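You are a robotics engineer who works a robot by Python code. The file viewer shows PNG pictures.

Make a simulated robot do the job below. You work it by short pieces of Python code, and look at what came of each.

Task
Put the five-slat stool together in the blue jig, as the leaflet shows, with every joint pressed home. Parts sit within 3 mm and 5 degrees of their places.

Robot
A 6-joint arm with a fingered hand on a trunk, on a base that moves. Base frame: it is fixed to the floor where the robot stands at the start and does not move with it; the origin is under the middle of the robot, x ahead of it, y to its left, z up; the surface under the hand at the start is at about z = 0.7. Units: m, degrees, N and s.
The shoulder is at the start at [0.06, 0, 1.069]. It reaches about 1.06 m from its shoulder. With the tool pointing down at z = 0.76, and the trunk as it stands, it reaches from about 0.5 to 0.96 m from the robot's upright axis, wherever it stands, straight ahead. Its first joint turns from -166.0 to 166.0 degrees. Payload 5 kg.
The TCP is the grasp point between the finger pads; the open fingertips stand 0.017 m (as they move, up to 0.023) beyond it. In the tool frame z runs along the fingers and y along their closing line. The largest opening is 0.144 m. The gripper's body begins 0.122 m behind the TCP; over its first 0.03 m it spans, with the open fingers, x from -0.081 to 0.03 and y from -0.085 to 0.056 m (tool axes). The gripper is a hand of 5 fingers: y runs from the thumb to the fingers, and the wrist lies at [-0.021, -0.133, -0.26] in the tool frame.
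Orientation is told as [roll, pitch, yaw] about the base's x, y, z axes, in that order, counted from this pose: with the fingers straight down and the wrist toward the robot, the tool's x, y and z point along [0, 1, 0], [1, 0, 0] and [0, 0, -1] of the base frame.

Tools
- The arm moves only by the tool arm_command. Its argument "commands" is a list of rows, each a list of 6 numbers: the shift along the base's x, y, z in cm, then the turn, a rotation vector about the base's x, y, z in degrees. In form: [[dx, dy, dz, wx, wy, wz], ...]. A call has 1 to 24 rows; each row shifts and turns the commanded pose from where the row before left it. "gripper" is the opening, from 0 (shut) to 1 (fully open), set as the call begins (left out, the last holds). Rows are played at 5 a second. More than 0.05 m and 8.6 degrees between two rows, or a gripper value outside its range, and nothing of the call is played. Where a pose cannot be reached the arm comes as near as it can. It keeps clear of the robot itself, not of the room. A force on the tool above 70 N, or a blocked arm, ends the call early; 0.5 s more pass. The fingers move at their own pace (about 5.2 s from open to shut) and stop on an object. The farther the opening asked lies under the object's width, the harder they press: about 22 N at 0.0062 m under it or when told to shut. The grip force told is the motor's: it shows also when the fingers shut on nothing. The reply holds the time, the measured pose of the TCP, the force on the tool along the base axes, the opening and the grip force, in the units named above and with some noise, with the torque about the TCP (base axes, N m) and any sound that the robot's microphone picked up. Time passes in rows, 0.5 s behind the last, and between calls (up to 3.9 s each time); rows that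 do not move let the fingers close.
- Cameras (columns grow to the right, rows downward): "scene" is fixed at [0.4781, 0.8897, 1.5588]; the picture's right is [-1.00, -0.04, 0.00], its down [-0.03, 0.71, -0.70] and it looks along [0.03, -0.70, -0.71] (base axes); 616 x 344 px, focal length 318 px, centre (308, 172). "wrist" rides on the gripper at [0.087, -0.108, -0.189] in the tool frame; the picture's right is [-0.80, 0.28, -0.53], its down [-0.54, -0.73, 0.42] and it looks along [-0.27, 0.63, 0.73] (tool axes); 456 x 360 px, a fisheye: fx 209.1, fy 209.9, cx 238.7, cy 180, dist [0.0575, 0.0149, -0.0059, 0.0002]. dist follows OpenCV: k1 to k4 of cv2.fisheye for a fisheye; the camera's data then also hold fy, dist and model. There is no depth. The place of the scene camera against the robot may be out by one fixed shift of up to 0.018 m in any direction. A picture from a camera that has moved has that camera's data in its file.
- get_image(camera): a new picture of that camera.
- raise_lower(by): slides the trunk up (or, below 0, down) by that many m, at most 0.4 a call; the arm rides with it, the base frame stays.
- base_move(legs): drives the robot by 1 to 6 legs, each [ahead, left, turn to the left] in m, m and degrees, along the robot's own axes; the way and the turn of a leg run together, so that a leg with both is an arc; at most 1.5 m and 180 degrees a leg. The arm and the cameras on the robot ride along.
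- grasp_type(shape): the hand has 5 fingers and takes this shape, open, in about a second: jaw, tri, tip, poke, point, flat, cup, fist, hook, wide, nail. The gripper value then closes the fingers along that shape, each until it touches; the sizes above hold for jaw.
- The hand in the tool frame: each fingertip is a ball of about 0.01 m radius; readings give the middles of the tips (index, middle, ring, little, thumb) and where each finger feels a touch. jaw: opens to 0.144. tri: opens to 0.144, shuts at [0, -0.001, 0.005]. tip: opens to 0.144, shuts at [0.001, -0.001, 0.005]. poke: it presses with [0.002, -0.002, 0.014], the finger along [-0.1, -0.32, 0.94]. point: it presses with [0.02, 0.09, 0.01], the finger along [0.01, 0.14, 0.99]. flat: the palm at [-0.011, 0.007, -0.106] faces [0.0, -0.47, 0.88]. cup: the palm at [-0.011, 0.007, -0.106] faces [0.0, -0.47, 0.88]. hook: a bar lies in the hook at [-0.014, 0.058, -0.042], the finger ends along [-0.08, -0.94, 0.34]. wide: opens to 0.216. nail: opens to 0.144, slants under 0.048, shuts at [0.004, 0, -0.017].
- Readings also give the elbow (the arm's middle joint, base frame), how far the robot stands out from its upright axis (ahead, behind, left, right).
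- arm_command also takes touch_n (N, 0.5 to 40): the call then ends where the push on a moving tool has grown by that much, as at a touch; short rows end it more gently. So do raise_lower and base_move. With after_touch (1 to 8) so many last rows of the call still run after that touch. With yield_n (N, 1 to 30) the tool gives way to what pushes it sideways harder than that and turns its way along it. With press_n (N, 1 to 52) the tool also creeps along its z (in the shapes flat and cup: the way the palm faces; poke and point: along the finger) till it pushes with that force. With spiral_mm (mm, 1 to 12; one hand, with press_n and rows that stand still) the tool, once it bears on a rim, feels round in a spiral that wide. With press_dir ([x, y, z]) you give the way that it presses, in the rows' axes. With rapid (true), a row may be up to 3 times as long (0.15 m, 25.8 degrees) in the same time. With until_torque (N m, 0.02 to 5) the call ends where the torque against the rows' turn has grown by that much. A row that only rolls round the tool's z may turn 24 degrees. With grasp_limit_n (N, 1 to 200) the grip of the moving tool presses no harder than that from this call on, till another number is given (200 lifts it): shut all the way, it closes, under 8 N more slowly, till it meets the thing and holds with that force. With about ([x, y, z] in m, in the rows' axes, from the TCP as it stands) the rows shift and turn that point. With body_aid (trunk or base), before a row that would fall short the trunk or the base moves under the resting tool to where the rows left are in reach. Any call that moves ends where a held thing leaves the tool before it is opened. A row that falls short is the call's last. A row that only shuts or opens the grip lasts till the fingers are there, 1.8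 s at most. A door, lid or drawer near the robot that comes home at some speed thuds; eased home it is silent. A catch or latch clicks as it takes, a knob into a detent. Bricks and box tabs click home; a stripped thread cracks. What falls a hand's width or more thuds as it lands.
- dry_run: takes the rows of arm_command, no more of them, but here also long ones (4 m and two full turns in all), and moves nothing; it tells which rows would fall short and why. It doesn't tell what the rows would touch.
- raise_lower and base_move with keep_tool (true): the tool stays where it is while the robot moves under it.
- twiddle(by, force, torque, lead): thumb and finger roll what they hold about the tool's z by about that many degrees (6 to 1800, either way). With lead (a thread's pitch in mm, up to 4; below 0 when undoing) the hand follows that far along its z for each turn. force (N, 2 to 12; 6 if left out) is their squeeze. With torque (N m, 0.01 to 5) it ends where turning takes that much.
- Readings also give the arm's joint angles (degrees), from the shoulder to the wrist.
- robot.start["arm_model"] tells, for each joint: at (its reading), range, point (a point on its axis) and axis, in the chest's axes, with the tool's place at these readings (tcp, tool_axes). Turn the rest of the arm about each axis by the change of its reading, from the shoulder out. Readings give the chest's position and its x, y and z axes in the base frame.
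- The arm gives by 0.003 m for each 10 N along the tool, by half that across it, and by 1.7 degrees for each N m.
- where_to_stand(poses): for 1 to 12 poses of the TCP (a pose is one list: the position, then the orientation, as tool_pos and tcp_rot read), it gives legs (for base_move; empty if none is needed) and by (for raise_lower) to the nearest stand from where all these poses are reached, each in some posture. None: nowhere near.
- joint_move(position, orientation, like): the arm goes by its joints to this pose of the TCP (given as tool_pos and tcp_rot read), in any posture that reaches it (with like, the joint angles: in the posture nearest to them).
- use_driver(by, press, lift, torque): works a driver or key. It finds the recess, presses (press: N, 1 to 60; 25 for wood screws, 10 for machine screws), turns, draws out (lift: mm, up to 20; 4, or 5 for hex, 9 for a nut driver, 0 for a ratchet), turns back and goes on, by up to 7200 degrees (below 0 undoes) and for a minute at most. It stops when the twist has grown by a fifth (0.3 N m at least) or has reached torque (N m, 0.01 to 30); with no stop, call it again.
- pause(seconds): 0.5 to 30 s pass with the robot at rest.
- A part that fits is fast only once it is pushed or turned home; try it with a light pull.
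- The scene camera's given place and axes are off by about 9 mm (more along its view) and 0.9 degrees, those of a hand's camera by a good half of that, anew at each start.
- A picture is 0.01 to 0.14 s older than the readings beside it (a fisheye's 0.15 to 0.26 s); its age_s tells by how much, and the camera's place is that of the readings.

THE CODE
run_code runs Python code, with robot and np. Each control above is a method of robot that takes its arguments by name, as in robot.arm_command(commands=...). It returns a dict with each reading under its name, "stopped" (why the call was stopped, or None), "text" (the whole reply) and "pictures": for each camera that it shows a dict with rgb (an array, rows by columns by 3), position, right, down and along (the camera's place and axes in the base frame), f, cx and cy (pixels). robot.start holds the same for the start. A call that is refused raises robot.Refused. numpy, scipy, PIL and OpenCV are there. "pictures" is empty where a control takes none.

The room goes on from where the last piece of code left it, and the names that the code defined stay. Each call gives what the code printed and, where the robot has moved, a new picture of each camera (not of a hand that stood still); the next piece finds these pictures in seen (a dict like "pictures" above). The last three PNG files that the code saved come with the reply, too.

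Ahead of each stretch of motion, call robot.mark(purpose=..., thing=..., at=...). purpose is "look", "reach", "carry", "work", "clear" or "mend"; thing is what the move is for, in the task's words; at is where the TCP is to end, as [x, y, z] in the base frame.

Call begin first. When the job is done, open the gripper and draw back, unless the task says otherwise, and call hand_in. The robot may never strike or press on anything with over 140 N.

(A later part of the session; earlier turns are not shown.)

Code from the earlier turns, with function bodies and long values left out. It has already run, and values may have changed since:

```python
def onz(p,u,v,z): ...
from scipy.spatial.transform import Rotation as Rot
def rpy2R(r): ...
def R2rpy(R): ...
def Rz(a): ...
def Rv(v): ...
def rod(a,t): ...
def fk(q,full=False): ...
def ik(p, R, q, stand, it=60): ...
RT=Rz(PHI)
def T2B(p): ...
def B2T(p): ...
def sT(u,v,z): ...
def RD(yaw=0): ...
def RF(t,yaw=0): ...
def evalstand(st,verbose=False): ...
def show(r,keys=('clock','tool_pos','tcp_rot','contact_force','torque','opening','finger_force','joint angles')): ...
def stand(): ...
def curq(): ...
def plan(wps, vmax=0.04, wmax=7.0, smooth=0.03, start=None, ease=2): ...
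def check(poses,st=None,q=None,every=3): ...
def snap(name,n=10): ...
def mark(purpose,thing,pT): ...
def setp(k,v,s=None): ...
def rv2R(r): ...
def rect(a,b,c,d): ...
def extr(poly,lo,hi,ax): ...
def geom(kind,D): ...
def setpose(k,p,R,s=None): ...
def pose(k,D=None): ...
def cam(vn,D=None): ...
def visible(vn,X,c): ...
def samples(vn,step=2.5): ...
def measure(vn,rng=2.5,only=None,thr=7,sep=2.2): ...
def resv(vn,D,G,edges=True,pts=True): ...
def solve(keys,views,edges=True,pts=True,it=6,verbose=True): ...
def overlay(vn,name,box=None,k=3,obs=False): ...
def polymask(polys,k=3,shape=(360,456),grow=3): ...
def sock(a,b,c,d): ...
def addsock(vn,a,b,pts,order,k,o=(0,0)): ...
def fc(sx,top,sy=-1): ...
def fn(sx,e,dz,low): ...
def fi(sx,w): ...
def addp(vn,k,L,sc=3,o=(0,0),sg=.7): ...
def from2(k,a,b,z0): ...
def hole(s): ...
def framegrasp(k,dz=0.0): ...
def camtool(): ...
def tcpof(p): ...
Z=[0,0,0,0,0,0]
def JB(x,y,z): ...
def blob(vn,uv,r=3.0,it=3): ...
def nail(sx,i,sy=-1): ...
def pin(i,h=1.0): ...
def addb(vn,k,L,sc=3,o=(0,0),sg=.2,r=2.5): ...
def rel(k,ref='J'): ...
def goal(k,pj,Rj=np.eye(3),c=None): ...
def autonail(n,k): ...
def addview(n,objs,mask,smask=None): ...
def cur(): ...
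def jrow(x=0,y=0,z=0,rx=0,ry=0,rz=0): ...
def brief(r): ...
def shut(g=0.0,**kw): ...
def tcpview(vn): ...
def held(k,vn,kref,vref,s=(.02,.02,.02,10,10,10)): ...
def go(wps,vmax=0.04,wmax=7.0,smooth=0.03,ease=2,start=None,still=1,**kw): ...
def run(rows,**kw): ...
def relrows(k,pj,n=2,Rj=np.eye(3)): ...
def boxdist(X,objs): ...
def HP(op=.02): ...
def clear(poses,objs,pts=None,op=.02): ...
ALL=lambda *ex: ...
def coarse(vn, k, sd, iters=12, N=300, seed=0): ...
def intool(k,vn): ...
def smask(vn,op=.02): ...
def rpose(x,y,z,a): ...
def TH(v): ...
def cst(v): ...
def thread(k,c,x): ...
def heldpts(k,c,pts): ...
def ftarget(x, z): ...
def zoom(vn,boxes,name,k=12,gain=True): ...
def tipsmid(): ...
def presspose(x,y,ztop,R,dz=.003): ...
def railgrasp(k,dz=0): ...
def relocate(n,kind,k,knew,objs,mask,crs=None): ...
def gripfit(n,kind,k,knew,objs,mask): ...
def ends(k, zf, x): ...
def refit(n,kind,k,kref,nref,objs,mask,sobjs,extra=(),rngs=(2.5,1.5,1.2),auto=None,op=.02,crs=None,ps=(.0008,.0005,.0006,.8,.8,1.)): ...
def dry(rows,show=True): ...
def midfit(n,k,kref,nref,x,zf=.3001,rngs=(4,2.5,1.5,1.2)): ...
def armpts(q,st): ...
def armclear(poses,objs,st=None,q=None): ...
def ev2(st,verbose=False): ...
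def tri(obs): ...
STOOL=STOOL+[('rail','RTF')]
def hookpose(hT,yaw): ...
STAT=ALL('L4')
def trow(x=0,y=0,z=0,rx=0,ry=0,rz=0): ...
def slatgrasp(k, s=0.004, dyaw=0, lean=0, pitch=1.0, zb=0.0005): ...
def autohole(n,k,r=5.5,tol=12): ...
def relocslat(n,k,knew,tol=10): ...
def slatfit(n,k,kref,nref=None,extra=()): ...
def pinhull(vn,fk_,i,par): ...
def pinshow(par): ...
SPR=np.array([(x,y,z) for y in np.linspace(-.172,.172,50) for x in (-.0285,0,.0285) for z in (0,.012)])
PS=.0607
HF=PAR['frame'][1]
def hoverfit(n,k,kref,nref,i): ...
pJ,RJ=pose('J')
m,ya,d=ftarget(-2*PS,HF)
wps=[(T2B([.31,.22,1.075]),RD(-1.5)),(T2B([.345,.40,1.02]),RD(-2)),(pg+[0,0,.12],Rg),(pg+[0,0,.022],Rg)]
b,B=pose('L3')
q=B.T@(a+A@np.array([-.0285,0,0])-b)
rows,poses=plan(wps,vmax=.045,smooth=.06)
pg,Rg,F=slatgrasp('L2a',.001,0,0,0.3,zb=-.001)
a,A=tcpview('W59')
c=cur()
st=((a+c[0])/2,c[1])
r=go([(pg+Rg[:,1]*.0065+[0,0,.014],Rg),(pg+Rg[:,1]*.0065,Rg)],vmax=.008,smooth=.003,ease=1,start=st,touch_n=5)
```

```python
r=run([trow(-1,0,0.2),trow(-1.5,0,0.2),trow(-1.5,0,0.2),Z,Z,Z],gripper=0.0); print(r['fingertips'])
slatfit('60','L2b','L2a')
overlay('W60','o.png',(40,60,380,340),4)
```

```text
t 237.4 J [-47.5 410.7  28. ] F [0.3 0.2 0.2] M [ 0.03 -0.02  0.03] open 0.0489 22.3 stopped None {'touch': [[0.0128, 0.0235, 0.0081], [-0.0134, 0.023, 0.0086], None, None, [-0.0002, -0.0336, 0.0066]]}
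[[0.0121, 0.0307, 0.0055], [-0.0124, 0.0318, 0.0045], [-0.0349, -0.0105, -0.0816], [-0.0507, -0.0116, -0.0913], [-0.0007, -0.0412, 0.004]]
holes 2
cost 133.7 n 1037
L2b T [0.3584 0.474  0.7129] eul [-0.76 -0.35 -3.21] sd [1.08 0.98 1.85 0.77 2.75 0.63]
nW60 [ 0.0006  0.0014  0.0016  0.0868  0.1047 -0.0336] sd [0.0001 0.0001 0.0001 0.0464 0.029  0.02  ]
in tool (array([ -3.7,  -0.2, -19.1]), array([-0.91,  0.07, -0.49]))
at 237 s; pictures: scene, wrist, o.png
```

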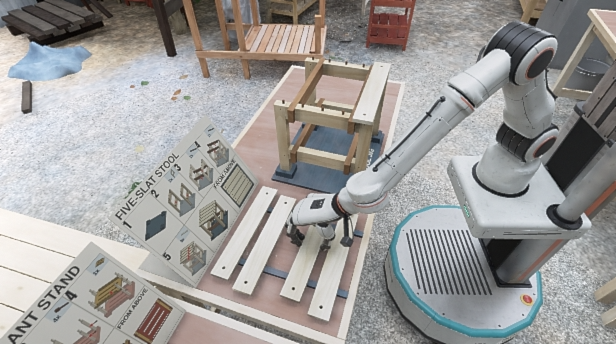

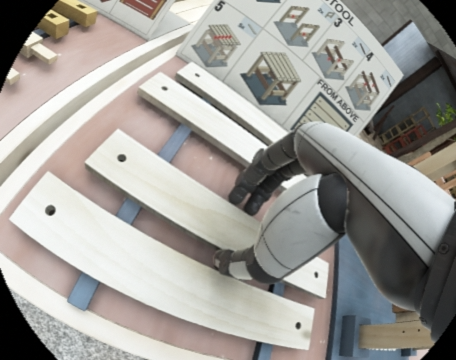

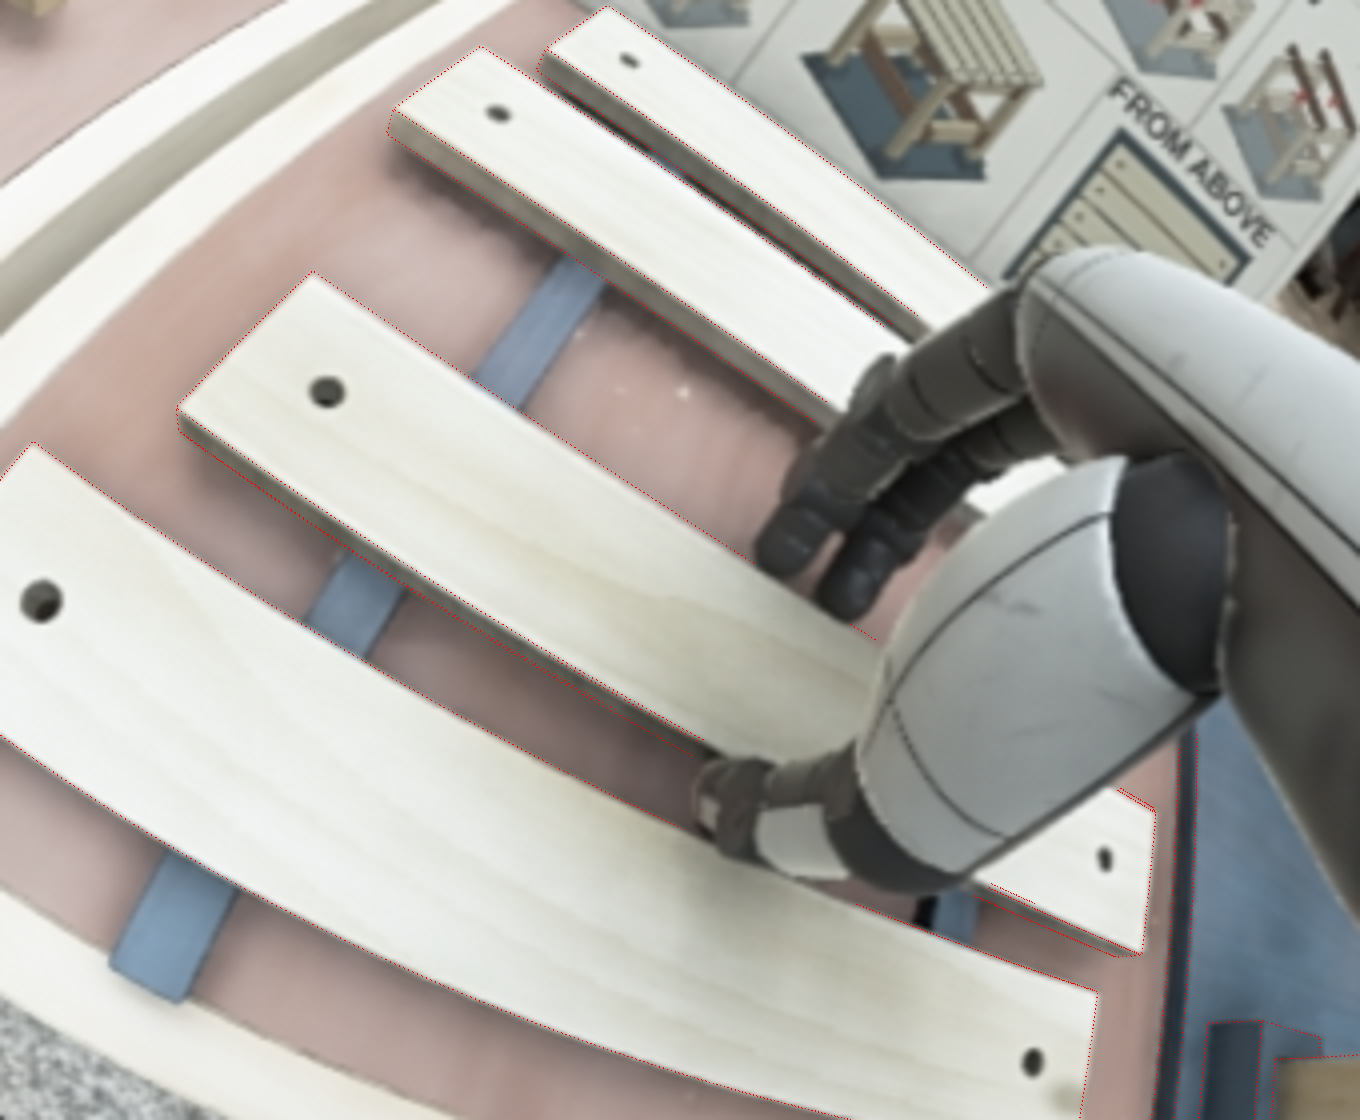

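```python
STAT[:]=[o for o in STAT if o[1]!='L2']
slatfit('60','L2b','L2a')
TILT=6.0
def carryplan(k,i,c,zh=0.3335,lift=.03):
    m,ya,d=ftarget(i*PS,HF+.01); pe,Re=goal(k,[m[0],m[1],zh],Rz(ya)@Rv([0,TILT,0]),c=c)
    s=B2T(c[0]); e=B2T(pe); Rm=Rv(Rot.from_matrix(Re@c[1].T).as_rotvec(degrees=True)*.4)@c[1]
    return [(c[0]+[0,0,lift],c[1]),(T2B([s[0]*.6+e[0]*.4,s[1]-.005,e[2]+.035]),Rm),(T2B([e[0],e[1]+.04,e[2]+.025]),Re),(pe,Re)]
c=tcpview('W60'); wps=carryplan('L2b',-1,c)
st=(c[0]+[0,0,.012],c[1])
rows,poses=plan(wps,vmax=.04,smooth=.06,start=st,ease=3); print(len(rows)); print(*clear(poses,STAT+STOOL,heldpts('L2b',c,SPR),.05),sep='\n'); print(armclear(poses,STAT+STOOL)); check(poses); rows=[jrow(0,0,4),jrow(0,0,8)]+rows; print(dry(rows))
```

```text
holes 2
cost 134.3 n 1225
L2b T [0.3577 0.4733 0.714 ] eul [-0.17  0.95 -2.93] sd [0.34 0.29 0.35 0.3  0.29 0.11]
nW60 [ 0.0006  0.0012  0.0016  0.1263  0.1188 -0.0344] sd [0.0001 0.0001 0.0001 0.0471 0.0293 0.0199]
in tool (array([ -4.4,  -0.7, -18. ]), array([-0.35,  1.34, -0.22]))
23
[ 20.  35.  62.  99. 136. 160. 164. 173. 176. 178. 169. 148. 118.  89.  63.  42.  40.  39.  42.  36.  31.  21.  16.]
[21. 34. 60. 67. 68. 84. 69. 65. 64. 61. 55. 47. 41. 40. 39. 38. 37. 36. 35. 29. 23. 14.  9.]
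[142. 146. 154. 167. 183. 203. 225. 249. 275. 293. 301. 299. 288. 274. 264. 258. 257. 258. 259. 255. 250. 241. 237.]
0 [0.362 0.474 0.753] [-27.  29. 104. -65.  36.  81.] 0.0 0.068 5
3 [0.361 0.473 0.838] [-26.  21. 101. -55.  44.  64.] 0.0 0.084 7
6 [0.359 0.471 0.952] [-26.  15.  93. -48.  58.  46.] 0.0 0.1 6
9 [0.357 0.463 1.06 ] [-25.  12.  81. -47.  73.  31.] 0.0 0.096 5
12 [0.354 0.377 1.086] [-17.   4.  87. -42.  72.  21.] 0.0 0.103 4
15 [0.352 0.263 1.083] [ -4.  -4.  96. -32.  67.   8.] 0.0 0.111 5
18 [0.349 0.149 1.079] [ 12.  -8. 100. -21.  65. -11.] 0.0 0.109 7
21 [0.348 0.07  1.058] [ 23.  -8. 103. -12.  62. -24.] 0.0 0.107 2
22 [0.348 0.062 1.053] [ 24.  -8. 103. -11.  61. -25.] 0.0 0.106 1
True
at 237 s; pictures: scene, wrist
```

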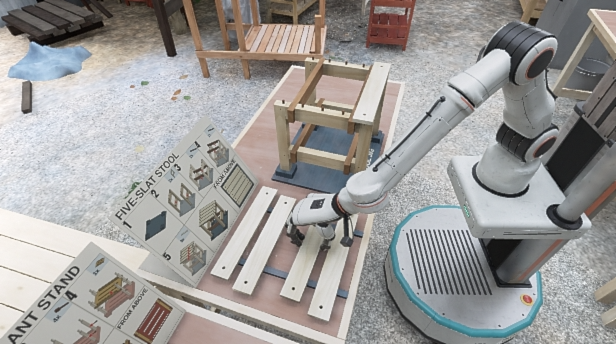

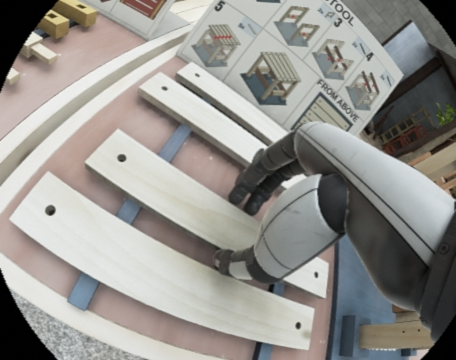

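```python
mark('carry','second slat',B2T(wps[-1][0]-[0,0,.016]))
r=run([jrow(0,0,4),jrow(0,0,8)]); print(r['fingertips'])
slatfit('61','L2c','L2b','60')
overlay('W61','o.png',(40,60,380,340),4)
```

```text
t 238.3 J [-48.9 412.2  40.4] F [ 0.6 -0.3 -0.7] M [-0.05 -0.04 -0.02] open 0.0382 22.2 stopped None {'touch': [[0.0164, 0.0218, 0.0166], [-0.0089, 0.0236, 0.0149], None, None, [-0.0081, -0.0327, 0.0156]]}
[[0.0104, 0.0215, 0.0048], [-0.0134, 0.0263, 0.0052], [-0.0357, -0.0094, -0.0909], [-0.0519, -0.0087, -0.0997], [-0.0006, -0.0309, 0.0028]]
holes 2
cost 133.9 n 1237
L2c T [0.3584 0.4721 0.7169] eul [-1.44  0.9  -1.38] sd [0.34 0.3  0.38 0.32 0.32 0.1 ]
nW61 [ 0.0002  0.     -0.0007  0.1696  0.1374 -0.077 ] sd [0.0001 0.0001 0.0001 0.0485 0.0298 0.0201]
in tool (array([ -3.7,  -2.3, -25.4]), array([-1.68,  1.31,  1.35]))
at 238 s; pictures: scene, wrist, o.png
```

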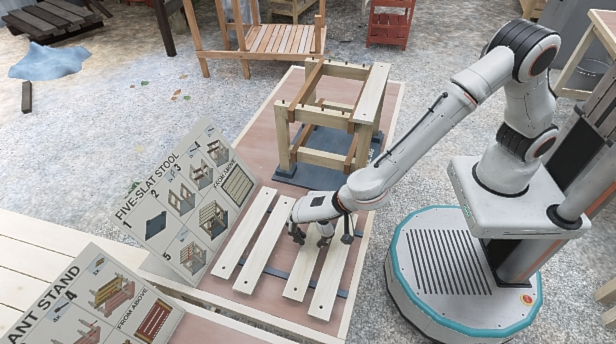

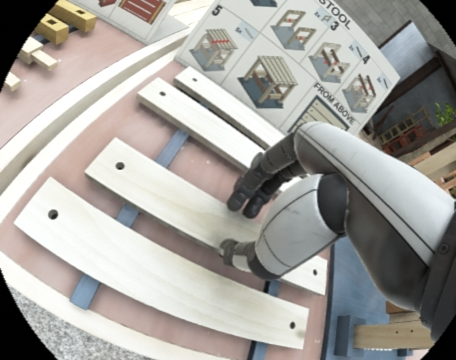

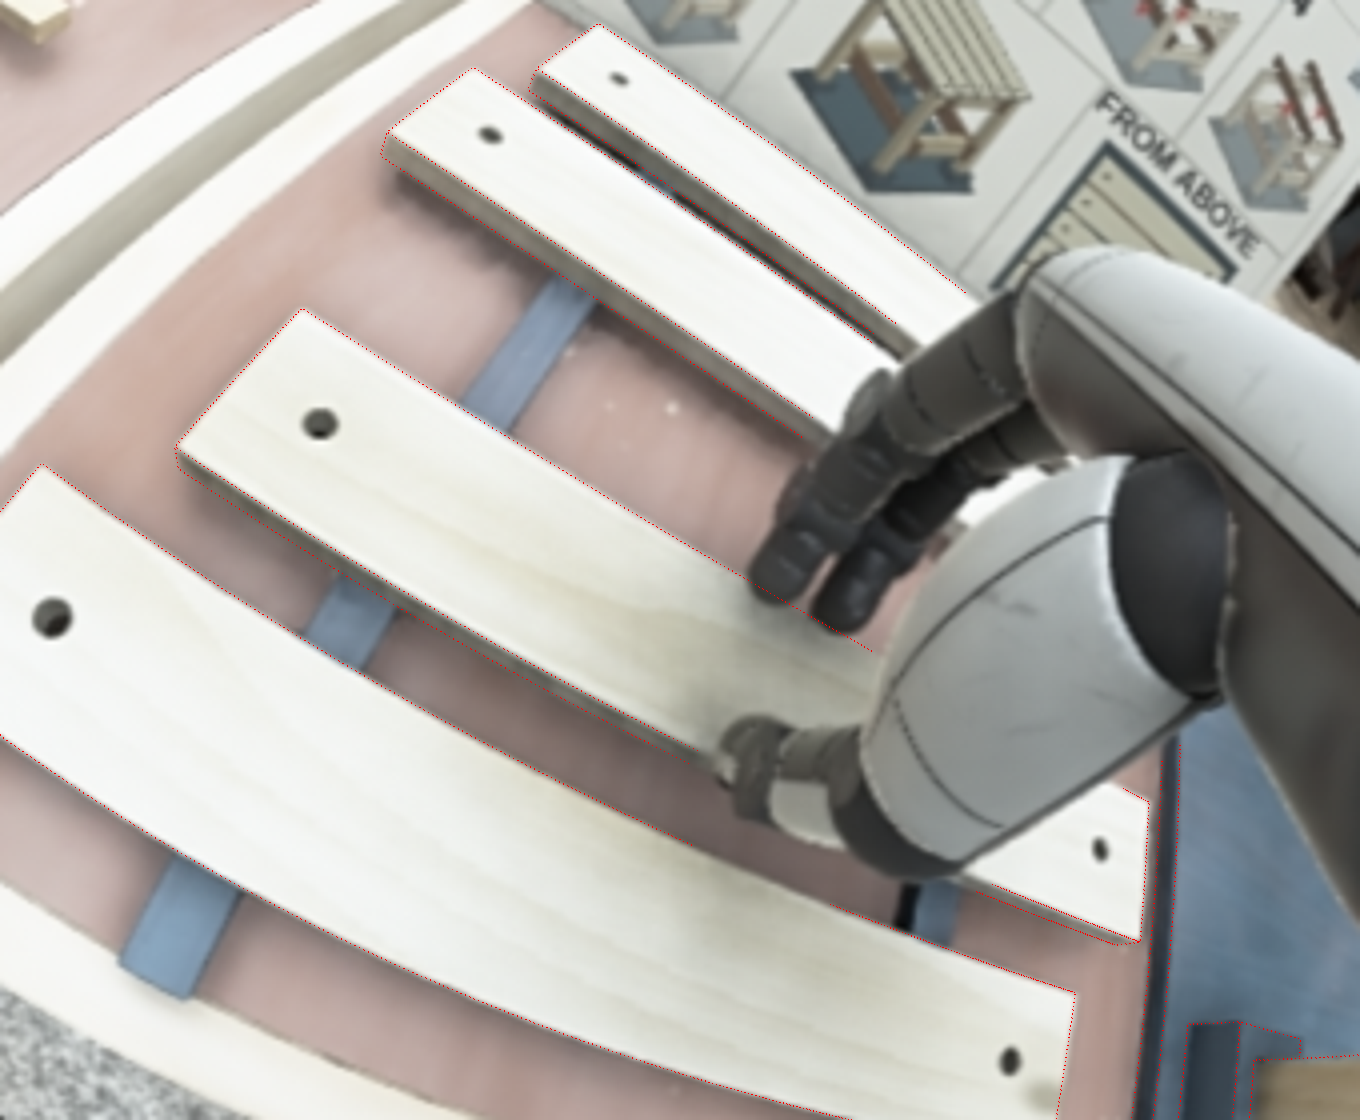

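```python
pg,Rg,F=slatgrasp('L2c',.001,0,0,0.3); pg[2]=0.7141+0.0138
mark('mend','second slat',B2T(pg))
r=run([trow(0,0,-1.5),trow(0,0,-1.0),trow(1.4,0,0),trow(1.4,0,0)],gripper=0.48); print(r['fingertips'])
p,R=pose('L2c'); setpose('L2d',np.r_[p[:2],.7141],RT@Rz(-1.4),[.02,.02,.0007,.1,.1,5])
relocslat('62','L2d','L2e'); print(intool('L2e','W62'))
```

```text
t 239.5 J [-47.1 412.7  39.1] F [ 0.2  0.4 -0.2] M [-0.06  0.02 -0.01] open 0.0698 0.2 stopped None {}
[[0.0121, 0.0453, 0.0047], [-0.0135, 0.0449, 0.006], [-0.035, -0.0106, -0.0781], [-0.0523, -0.0117, -0.0879], [0.0002, -0.0457, 0.0041]]
holes 2
cost 148.0 n 1230
L2e T [0.3613 0.4725 0.7136] eul [-0.13  0.12 -1.58] sd [0.16 0.18 0.23 0.09 0.09 0.06]
nW62 [ 0.0007  0.      0.0007  0.1883  0.137  -0.0194] sd [0.0001 0.0001 0.0001 0.0523 0.0319 0.0203]
moved [ 2.9 -0.4 -0.5]
(array([ -1.9,  -1.7, -27.4]), array([-0.33,  0.48,  1.15]))
at 239 s; pictures: scene, wrist
```

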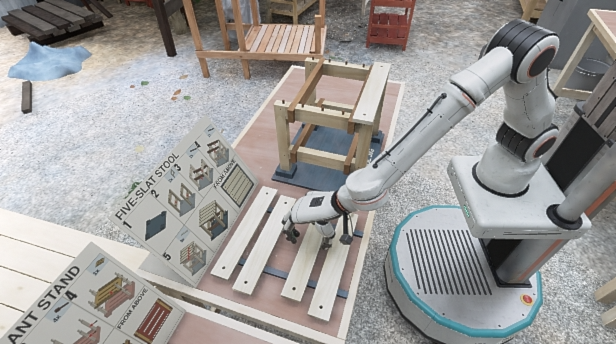

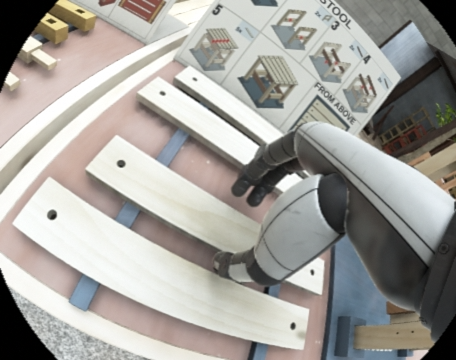

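```python
r=run([trow(2.5,-.5,-3,0,0,.6),trow(.5,-.5,-5,0,0,.5),trow(0,0,-4),trow(0,0,-1.7)],touch_n=5)
if not r['stopped']:
    r=run([trow(-1,0,0),trow(-1,0,0),Z,Z,Z,Z],gripper=0.0); print(r['fingertips'])
slatfit('63','L2f','L2e')
```

```text
t 240.7 J [-43.2 410.4  23.6] F [ 0.4  0.2 -0.2] M [ 0.01  0.03 -0.01] open 0.0699 0.0 stopped None {}
t 242.4 J [-45.3 410.9  25.2] F [0.3 0.2 0.1] M [0.01 0.   0.03] open 0.0506 21.8 stopped None {'touch': [[0.0125, 0.0235, 0.0061], [-0.0119, 0.0235, 0.0047], None, None, [0.0002, -0.0328, 0.0043]]}
[[0.0115, 0.031, 0.0056], [-0.0124, 0.0308, 0.0055], [-0.0355, -0.01, -0.0818], [-0.0513, -0.011, -0.0915], [-0.0003, -0.0409, 0.0042]]
holes 2
cost 138.6 n 1211
L2f T [0.3604 0.4729 0.7139] eul [-0.23  0.97 -1.76] sd [0.33 0.3  0.34 0.29 0.29 0.11]
nW63 [ 0.001   0.001   0.0015  0.1038  0.054  -0.0871] sd [0.0001 0.0001 0.0001 0.0467 0.0301 0.0201]
in tool (array([ -4.1,  -0.3, -13.8]), array([-0.44,  1.09, -0.31]))
at 242 s; pictures: scene, wrist
```

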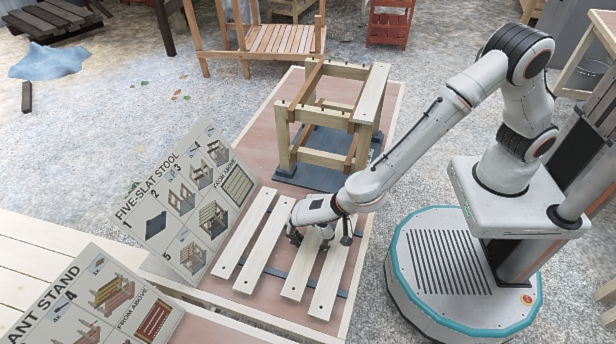

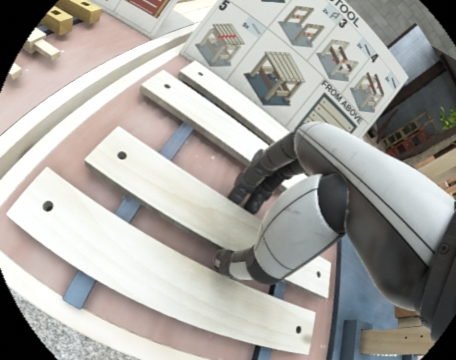

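```python
TILT=8.0
c=tcpview('W63'); wps=carryplan('L2f',-1,c,zh=.3325)
mark('carry','second slat',B2T(wps[-1][0]-[0,0,.014]))
r=run([jrow(0,0,4),jrow(0,0,10)]); print(r['fingertips'])
def firm(r): return r['opening']>.047 and all(r['touch'][j] is not None and r['touch'][j][2]<.0078 for j in (0,1,4))
assert firm(r)
rows,poses=plan(wps,vmax=.042,smooth=.06,ease=3); print(len(rows)); print(*clear(poses,STAT+STOOL,heldpts('L2f',c,SPR),.05),sep='\n'); assert dry(rows)
r=run(rows+[Z]*min(3,24-len(rows))); print(r['fingertips'])
slatfit('64','L2g','L2f','63')
e=hoverfit('65','L2h','L2g','64',-1)
overlay('W65','o.png',(70,60,340,320),5)
```

```text
t 243.3 J [-47.2 411.5  39.7] F [ 0.7  0.2 -0.9] M [-0.01 -0.03 -0.02] open 0.0474 21.6 stopped None {'touch': [[0.0125, 0.0221, 0.0046], [-0.0126, 0.0222, 0.0054], None, None, [-0.0001, -0.0328, 0.0031]]}
[[0.0118, 0.0301, 0.0056], [-0.0126, 0.03, 0.0051], [-0.0356, -0.0085, -0.0931], [-0.0513, -0.0082, -0.0992], [0.0, -0.0419, 0.0037]]
22
[ 20.  36.  63. 102. 141. 160. 166. 175. 178. 174. 157. 127.  94.  67.  40.  34.  33.  38.  32.  27.  17.  12.]
[27. 40. 66. 66. 70. 82. 66. 64. 62. 58. 50. 42. 40. 39. 37. 36. 35. 34. 28. 23. 13.  8.]
t 248.9 J [-53.   -0.9 344.7] F [ 0.  -0.2 -1.2] M [ 0.03 -0.01 -0.04] open 0.0473 22.6 stopped None {'touch': [[0.012, 0.0216, 0.0049], [-0.0135, 0.0232, 0.0058], None, None, [-0.0007, -0.0324, 0.0042]]}
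[[0.0118, 0.0301, 0.0056], [-0.0126, 0.03, 0.0051], [-0.0367, -0.0062, -0.0927], [-0.0528, -0.0082, -0.0998], [-0.0008, -0.0408, 0.0037]]
holes 2
cost 113.0 n 1072
L2g T [0.3444 0.0584 1.0367] eul [ 0.98  8.3  -0.29] sd [0.29 0.31 0.44 0.3  0.31 0.09]
nW64 [ 0.001  -0.002   0.0023  0.122  -0.0319 -0.165 ] sd [0.0001 0.0001 0.0002 0.0456 0.0253 0.0209]
in tool (array([ -3.7,  -1.4, -13.2]), array([0.5 , 1.24, 0.56]))
cost 160.6 n 1588
L2h T [0.3445 0.0588 1.0365] eul [ 0.7   8.08 -0.43] sd [0.18 0.27 0.29 0.17 0.24 0.06]
nW65 [ 0.0011 -0.0019  0.0023  0.1079 -0.0223 -0.1732] sd [0.0001 0.0002 0.0002 0.0514 0.0263 0.0217]
FA T [0.4056 0.2063 0.7127] eul [ 0.11  0.04 -1.26] sd [0.29 0.42 0.16 0.09 0.05 0.1 ]
FB T [ 0.3997 -0.0844  0.7128] eul [-0.01  0.01 -1.17] sd [0.56 0.73 0.2  0.28 0.05 0.24]
rel L2h [-57.7  -3.2 334.3] [0.7  8.08 0.78]
rel FA [  0.2 145.6  10.5] [ 0.11  0.04 -0.05]
rel FB [   0.5 -145.2   10.6] [-0.01  0.01  0.04]
in tool (array([ -3.5,  -1. , -13.5]), array([0.24, 1.02, 0.44]))
ends [[0.8, -2.9, 25.3], [4.2, -3.2, 21.8]]
at 249 s; pictures: scene, wrist, o.png
```

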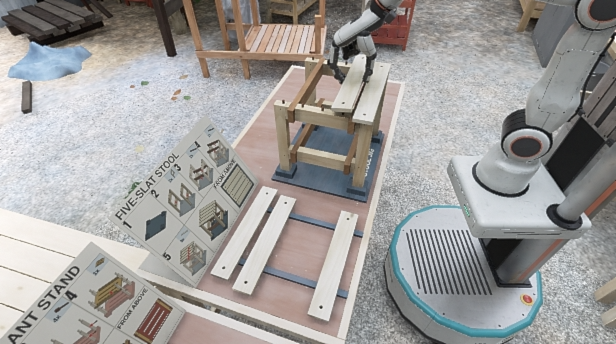

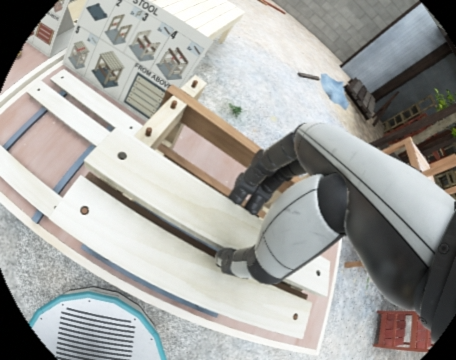

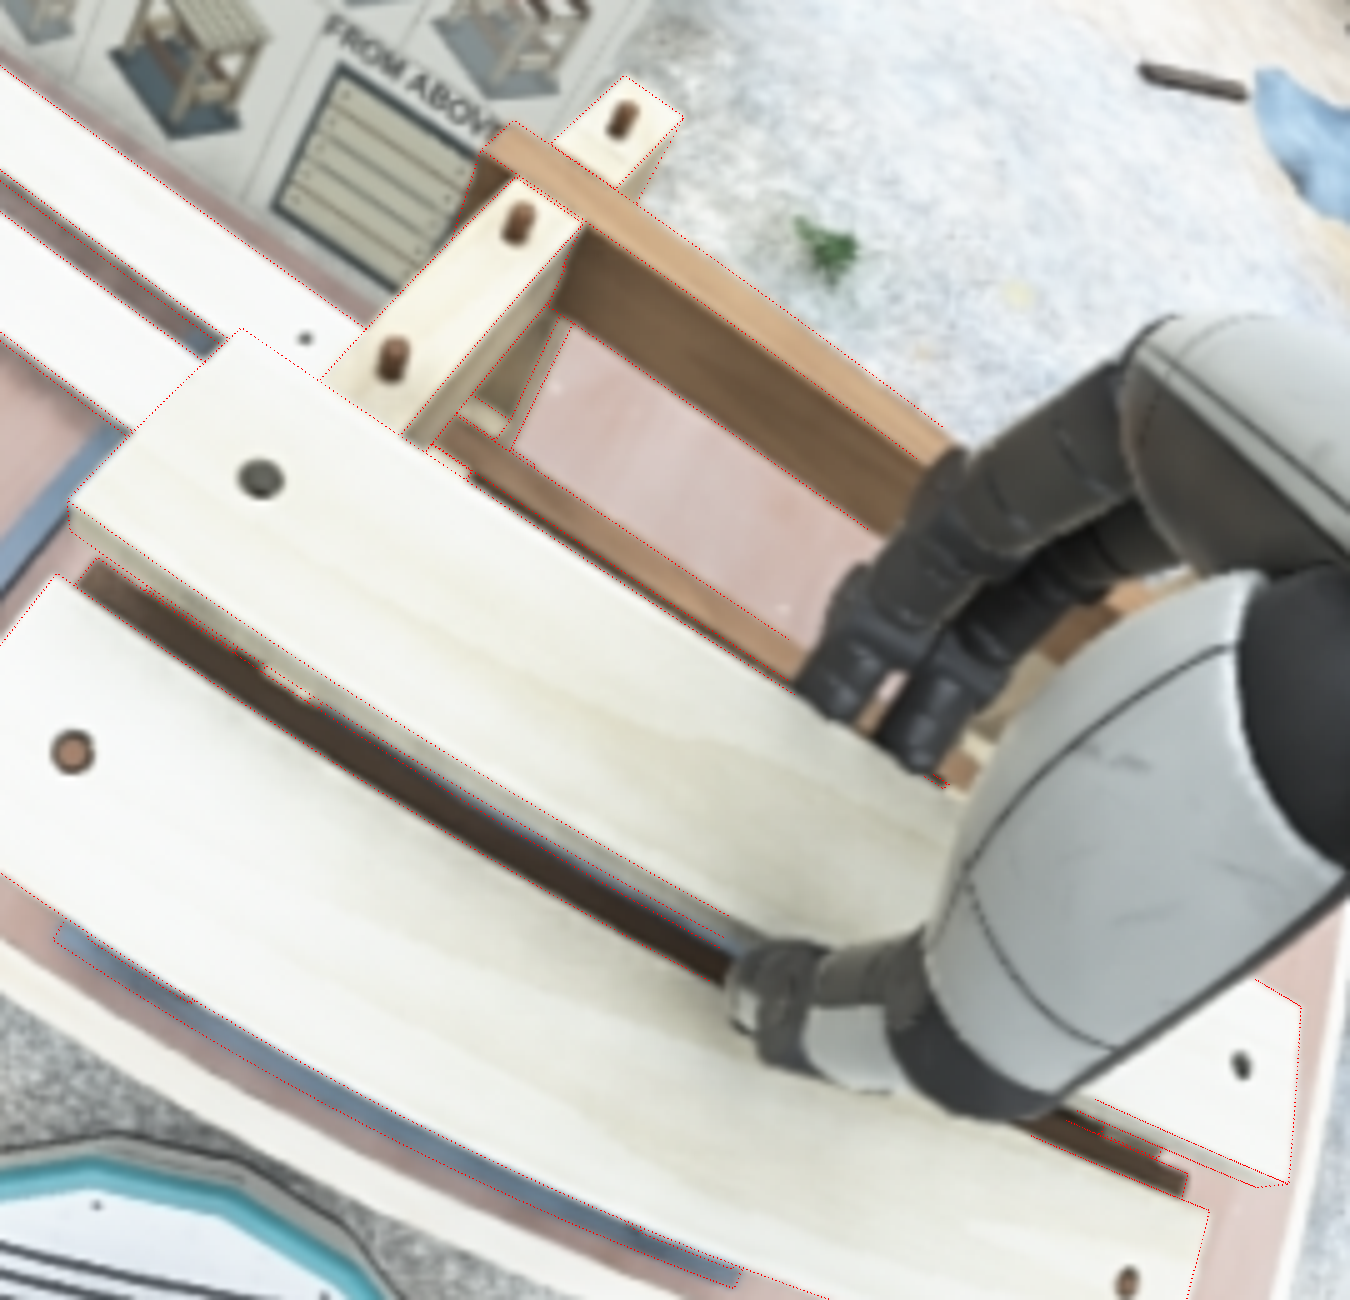

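```python
solve(['L2h','nW65','P0'],['W65','S65'],verbose=False); print(rel('P0'),ends('P0',HF,-2*PS),ends('L2h',HF,-PS))
TILT=9.5
def lineup(k,i,z=.3270):
    m,ya,d=ftarget(i*PS,HF+.01); return run(relrows(k,[m[0],m[1],z],2,Rz(ya)@Rv([0,TILT,0]))+[Z]*3)
r=lineup('L2h',-1)
e=hoverfit('66','L2i','L2h','65',-1)
```

```text
(array([-0.1210408 ,  0.00010442,  0.31210665]), array([-0.28265132,  0.42941797,  0.10299514])) [array([-0.3,  0.3,  0.7]), array([0.1, 0.1, 2.1])] [array([ 0.7, -3. , 25.3]), array([ 4.2, -3.2, 22. ])]
t 250.0 J [-54.8   2.4 338.5] F [-0.2  0.2 -1.6] M [ 0.01 -0.04  0.01] open 0.0473 21.6 stopped None {'touch': [[0.0125, 0.0232, 0.0053], [-0.0137, 0.0232, 0.006], None, None, [-0.0012, -0.0333, 0.0032]]}
cost 143.3 n 1657
L2i T [0.3425 0.0631 1.0293] eul [ 0.21  9.41 -1.56] sd [0.15 0.24 0.25 0.15 0.22 0.05]
nW66 [ 0.0018 -0.0006  0.0018  0.0303  0.0561 -0.0489] sd [0.0001 0.0002 0.0001 0.047  0.0227 0.0203]
FA T [0.4056 0.2063 0.7127] eul [ 0.12  0.04 -1.23] sd [0.29 0.41 0.16 0.09 0.05 0.1 ]
FB T [ 0.3997 -0.0844  0.7128] eul [-0.02  0.   -1.17] sd [0.55 0.72 0.2  0.27 0.05 0.24]
rel L2i [-59.8   1.1 327.1] [ 0.21  9.41 -0.35]
rel FA [  0.2 145.6  10.5] [ 0.12  0.04 -0.02]
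rel FB [   0.4 -145.2   10.6] [-0.02 -0.    0.04]
in tool (array([ -3.6,  -1. , -13.5]), array([0.28, 1.07, 0.19]))
ends [[1.5, 1.4, 16.9], [-0.6, 0.9, 15.9]]
at 250 s; pictures: scene, wrist
```

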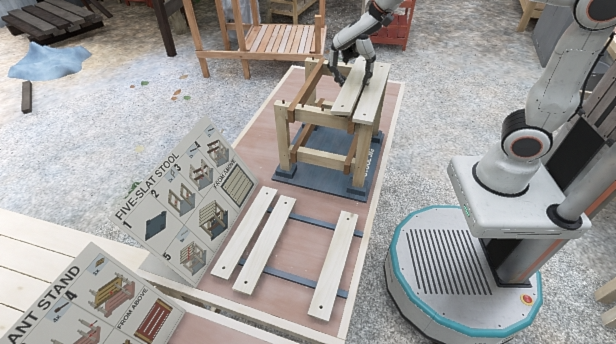

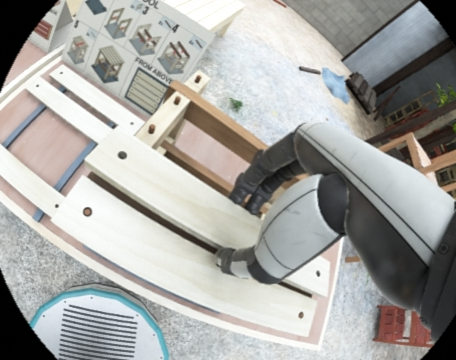

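```python
r=run([jrow(-0.4,-0.7,-1.2,-0.15,0,0.28),jrow(0,0,-1.3),jrow(0,0,-1.5),jrow(0,0,-1.7),jrow(0,0,-1.7),jrow(0,0,-1.6),Z,Z],touch_n=4); print(r['fingertips'])
e=hoverfit('67','L2j','L2i','66',-1)
zoom('W67',[(70,125,150,225),(260,240,340,340)],'z.png',9)
```

```text
t 251.7 J [-54.6   1.6 332.6] F [ 0.3 -0.  -0.5] M [0.   0.03 0.11] open 0.0472 21.6 stopped stopped in row 6: the force on the tool changed by as much as was asked; the commanded pose now lies on the row's line, as far along as the tool got {'touch': [[0.0117, 0.0237, 0.0056], [-0.0135, 0.0228, 0.0053], None, None, [-0.0008, -0.0343, 0.0045]], 'stopped in row 6': "the force on the tool changed by as much as was asked; the commanded pose now lies on the row's line, as far along as the tool got"}
[[0.0118, 0.0301, 0.0056], [-0.0126, 0.03, 0.0051], [-0.0367, -0.0062, -0.0927], [-0.0528, -0.0082, -0.0998], [-0.0008, -0.0408, 0.0037]]
cost 138.4 n 1694
L2j T [0.3414 0.0618 1.0243] eul [-0.26  9.58 -1.23] sd [0.14 0.23 0.25 0.15 0.21 0.05]
nW67 [-0.0004 -0.0008  0.0019  0.025   0.1804 -0.1704] sd [0.0001 0.0001 0.0001 0.0454 0.0219 0.0194]
FA T [0.4056 0.2064 0.7127] eul [ 0.15  0.05 -1.22] sd [0.29 0.4  0.16 0.08 0.05 0.1 ]
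FB T [ 0.3997 -0.0844  0.7128] eul [-0.02  0.   -1.17] sd [0.56 0.72 0.2  0.27 0.05 0.24]
rel L2j [-60.9  -0.3 322.1] [-0.26  9.58 -0.02]
rel FA [  0.2 145.6  10.5] [ 0.15  0.05 -0.01]
rel FB [   0.5 -145.2   10.6] [-0.02 -0.    0.04]
in tool (array([ -3.6,  -0.8, -13.2]), array([-0.27,  1.04,  0.43]))
ends [[-0.7, 0.2, 10.8], [-0.6, -0.4, 12.1]]
at 252 s; pictures: scene, wrist, z.png
```

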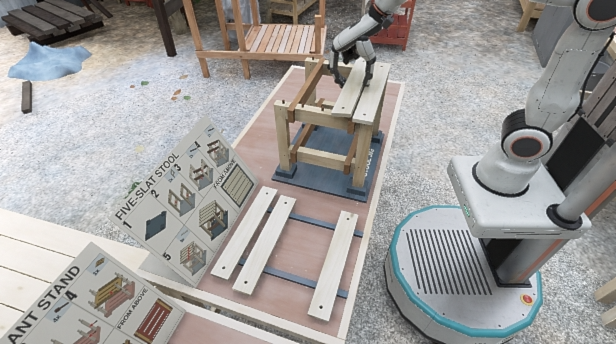

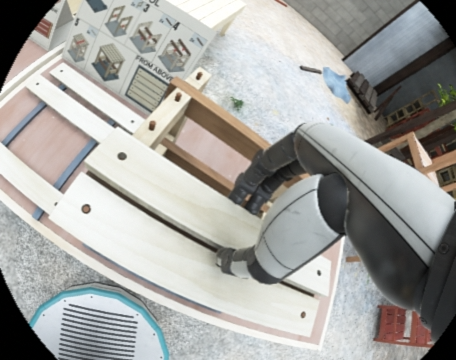

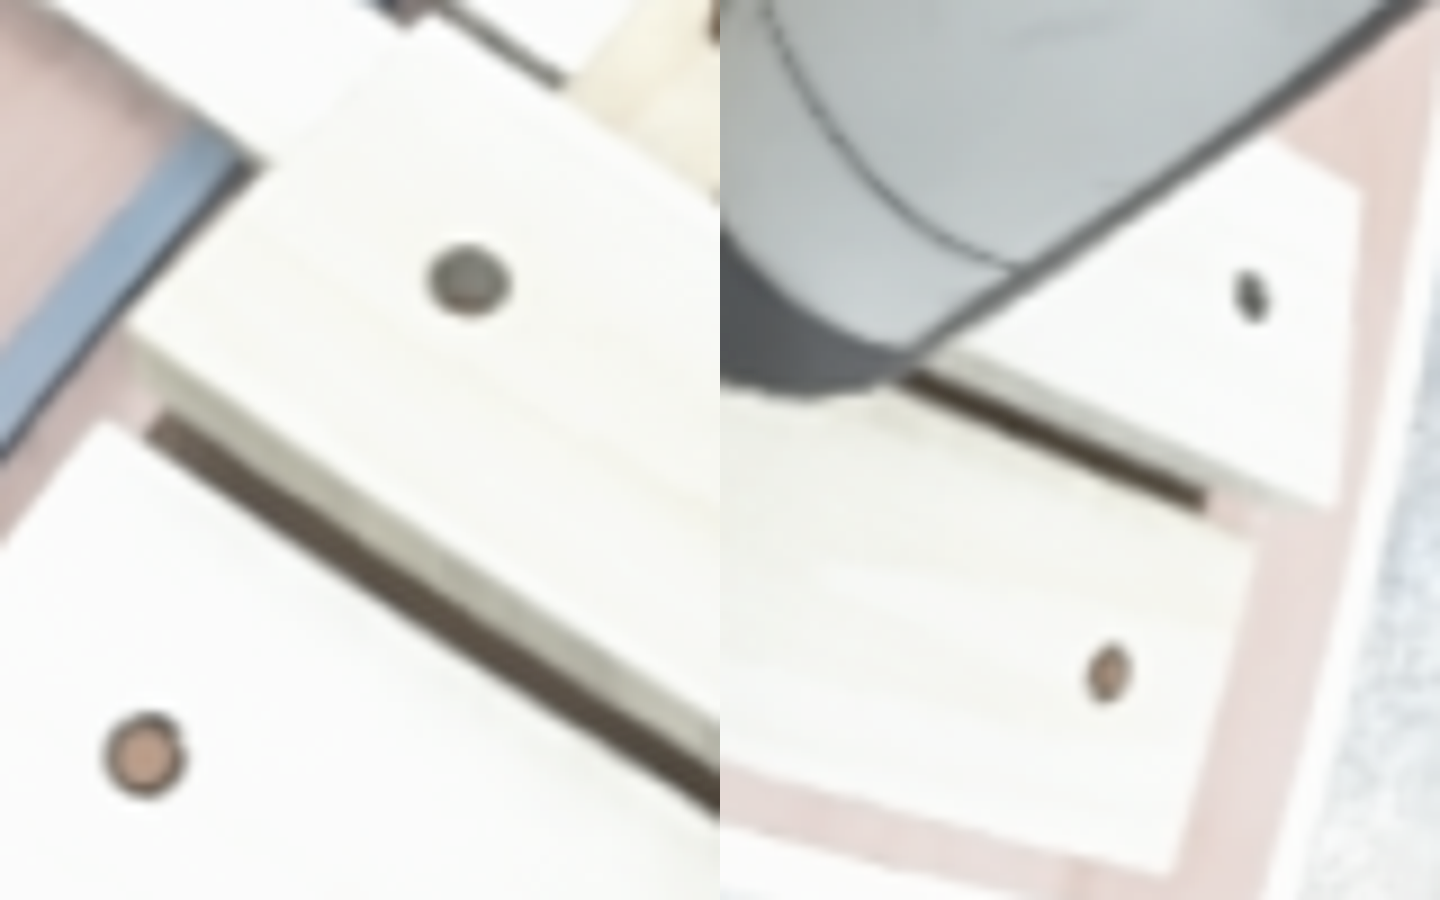

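```python
r=run([jrow(0.7,0.3,-0.8),jrow(0,0,-1.2),jrow(0,0,-1.2),Z,Z,Z]); print(r['fingertips'])
e=hoverfit('68','L2k','L2j','67',-1)
zoom('W68',[(70,125,150,225),(260,240,340,340)],'z.png',9)
```

```text
t 253.0 J [-54.1   1.4 332.2] F [ 0.4 -0.4  4.7] M [0.03 0.29 0.07] open 0.0473 22.4 stopped None {'touch': [[0.0126, 0.0223, 0.0055], [-0.0124, 0.0234, 0.0051], None, None, [-0.0003, -0.0362, 0.0068]]}
[[0.0118, 0.0301, 0.0056], [-0.0126, 0.03, 0.0051], [-0.0367, -0.0062, -0.0927], [-0.0528, -0.0082, -0.0998], [-0.0003, -0.0425, 0.004]]
cost 124.1 n 1501
L2k T [0.3416 0.0619 1.0241] eul [-0.5  10.07 -1.43] sd [0.15 0.23 0.26 0.15 0.26 0.05]
nW68 [-0.0002 -0.0011  0.0014  0.0552  0.0477 -0.1014] sd [0.0001 0.0002 0.0002 0.0494 0.0282 0.0224]
FA T [0.4056 0.2063 0.7127] eul [ 0.14  0.05 -1.27] sd [0.29 0.4  0.16 0.08 0.05 0.1 ]
FB T [ 0.3997 -0.0844  0.7128] eul [-0.02  0.   -1.17] sd [0.56 0.72 0.2  0.27 0.05 0.24]
rel L2k [-60.8  -0.2 321.8] [-0.5  10.07 -0.22]
rel FA [  0.2 145.5  10.5] [ 0.14  0.05 -0.06]
rel FB [   0.5 -145.2   10.6] [-0.02  0.    0.04]
in tool (array([ -3.8,  -0.5, -13.4]), array([-0.46,  1.26,  0.1 ]))
ends [[-0.2, 0.3, 9.9], [-0.8, -0.3, 12.4]]
at 253 s; pictures: scene, wrist, z.png
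```

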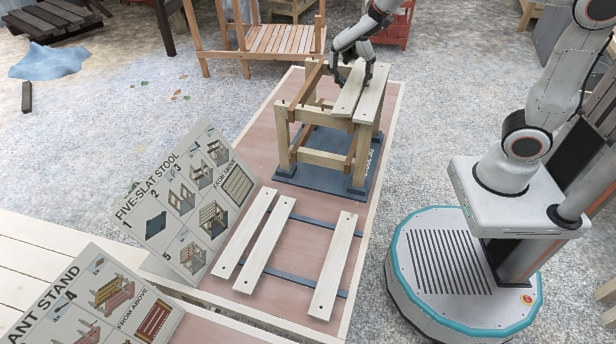

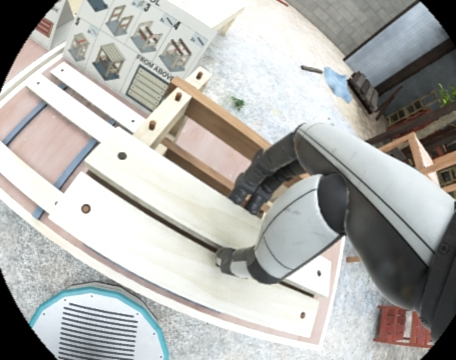

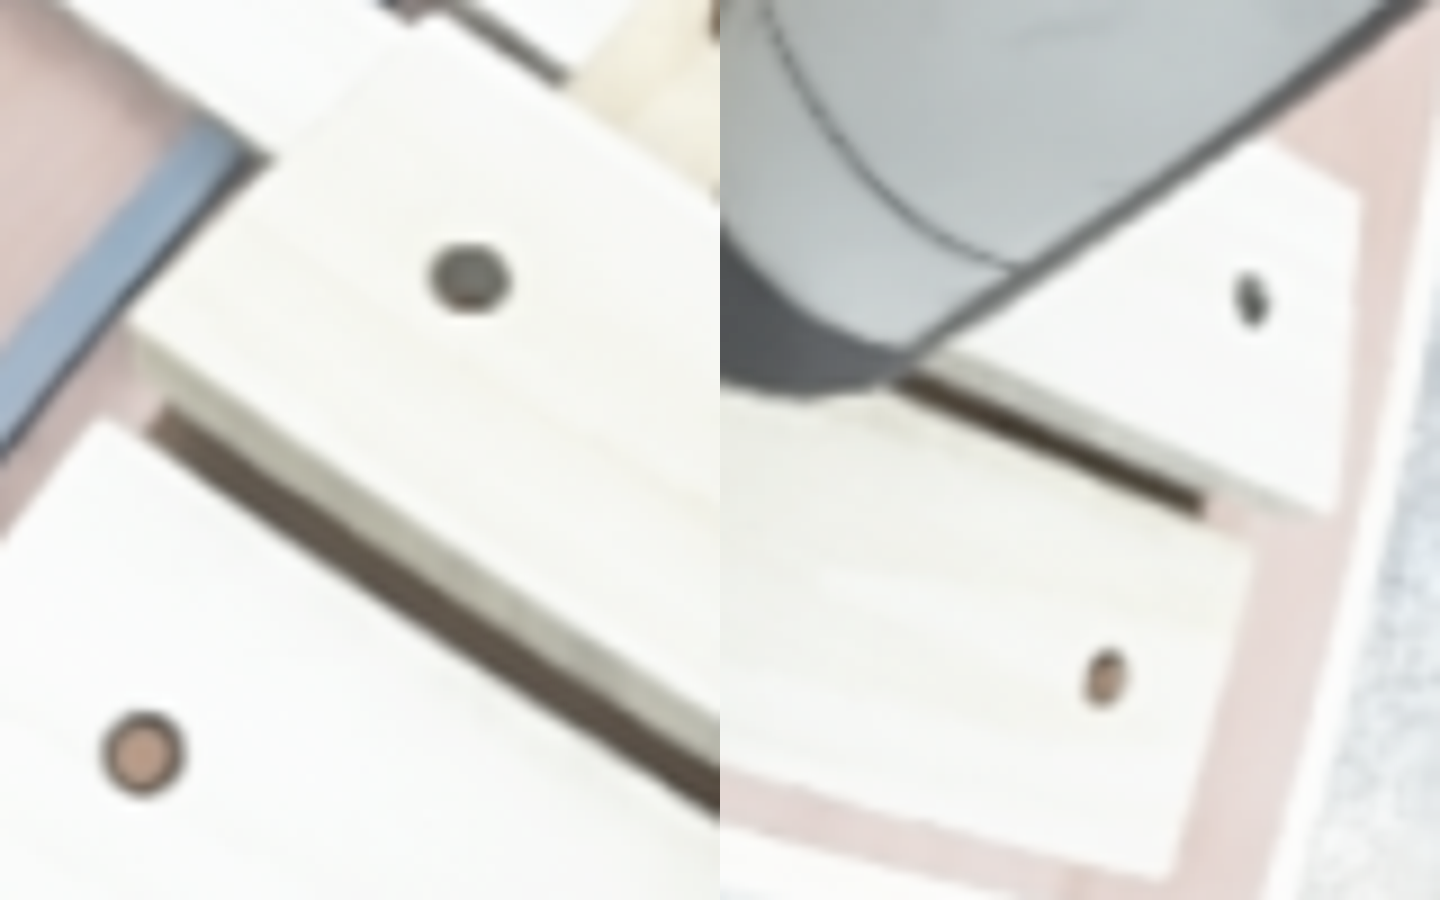

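```python
RJ=pose('J')[1]
r=run([jrow(0,0,0.6,.1,1.1,0.05),jrow(0,0,0.6,.1,1.1,0.05),Z,Z],about=[float(x) for x in RJ@[-.049,0,-.008]]); print(r['fingertips'])
e=hoverfit('69','L2l','L2k','68',-1)
zoom('W69',[(70,125,150,225),(260,240,340,340)],'z.png',9)
```

```text
t 253.9 J [-54.1   1.2 330.8] F [-0.1 -0.8  2.9] M [0.02 0.21 0.08] open 0.0472 21.7 stopped None {'touch': [[0.0116, 0.0212, 0.005], [-0.0134, 0.0225, 0.0047], None, None, [-0.0002, -0.0361, 0.0056]]}
[[0.0118, 0.0301, 0.0056], [-0.0126, 0.03, 0.0051], [-0.0367, -0.0062, -0.0927], [-0.0528, -0.0082, -0.0998], [-0.0003, -0.0425, 0.004]]
cost 129.2 n 1613
L2l T [0.3416 0.0621 1.0225] eul [-0.42 12.11 -1.34] sd [0.13 0.21 0.24 0.14 0.21 0.04]
nW69 [ 0.0016 -0.0018  0.0021  0.128   0.1493 -0.1083] sd [0.0001 0.0002 0.0001 0.0488 0.0277 0.0209]
FA T [0.4056 0.2064 0.7127] eul [ 0.15  0.06 -1.25] sd [0.29 0.4  0.16 0.08 0.05 0.09]
FB T [ 0.3997 -0.0845  0.7128] eul [ 0.01  0.01 -1.16] sd [0.55 0.71 0.2  0.28 0.05 0.24]
rel L2l [-60.8   0.  320.3] [-0.42 12.11 -0.13]
rel FA [  0.2 145.7  10.5] [ 0.15  0.06 -0.03]
rel FB [   0.4 -145.2   10.6] [0.01 0.01 0.05]
in tool (array([ -3.8,  -0.4, -13.4]), array([-0.43,  1.15, -0.04]))
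ends [[-0.4, 0.4, 8.6], [-0.7, 0.1, 10.7]]
at 254 s; pictures: scene, wrist, z.png
```

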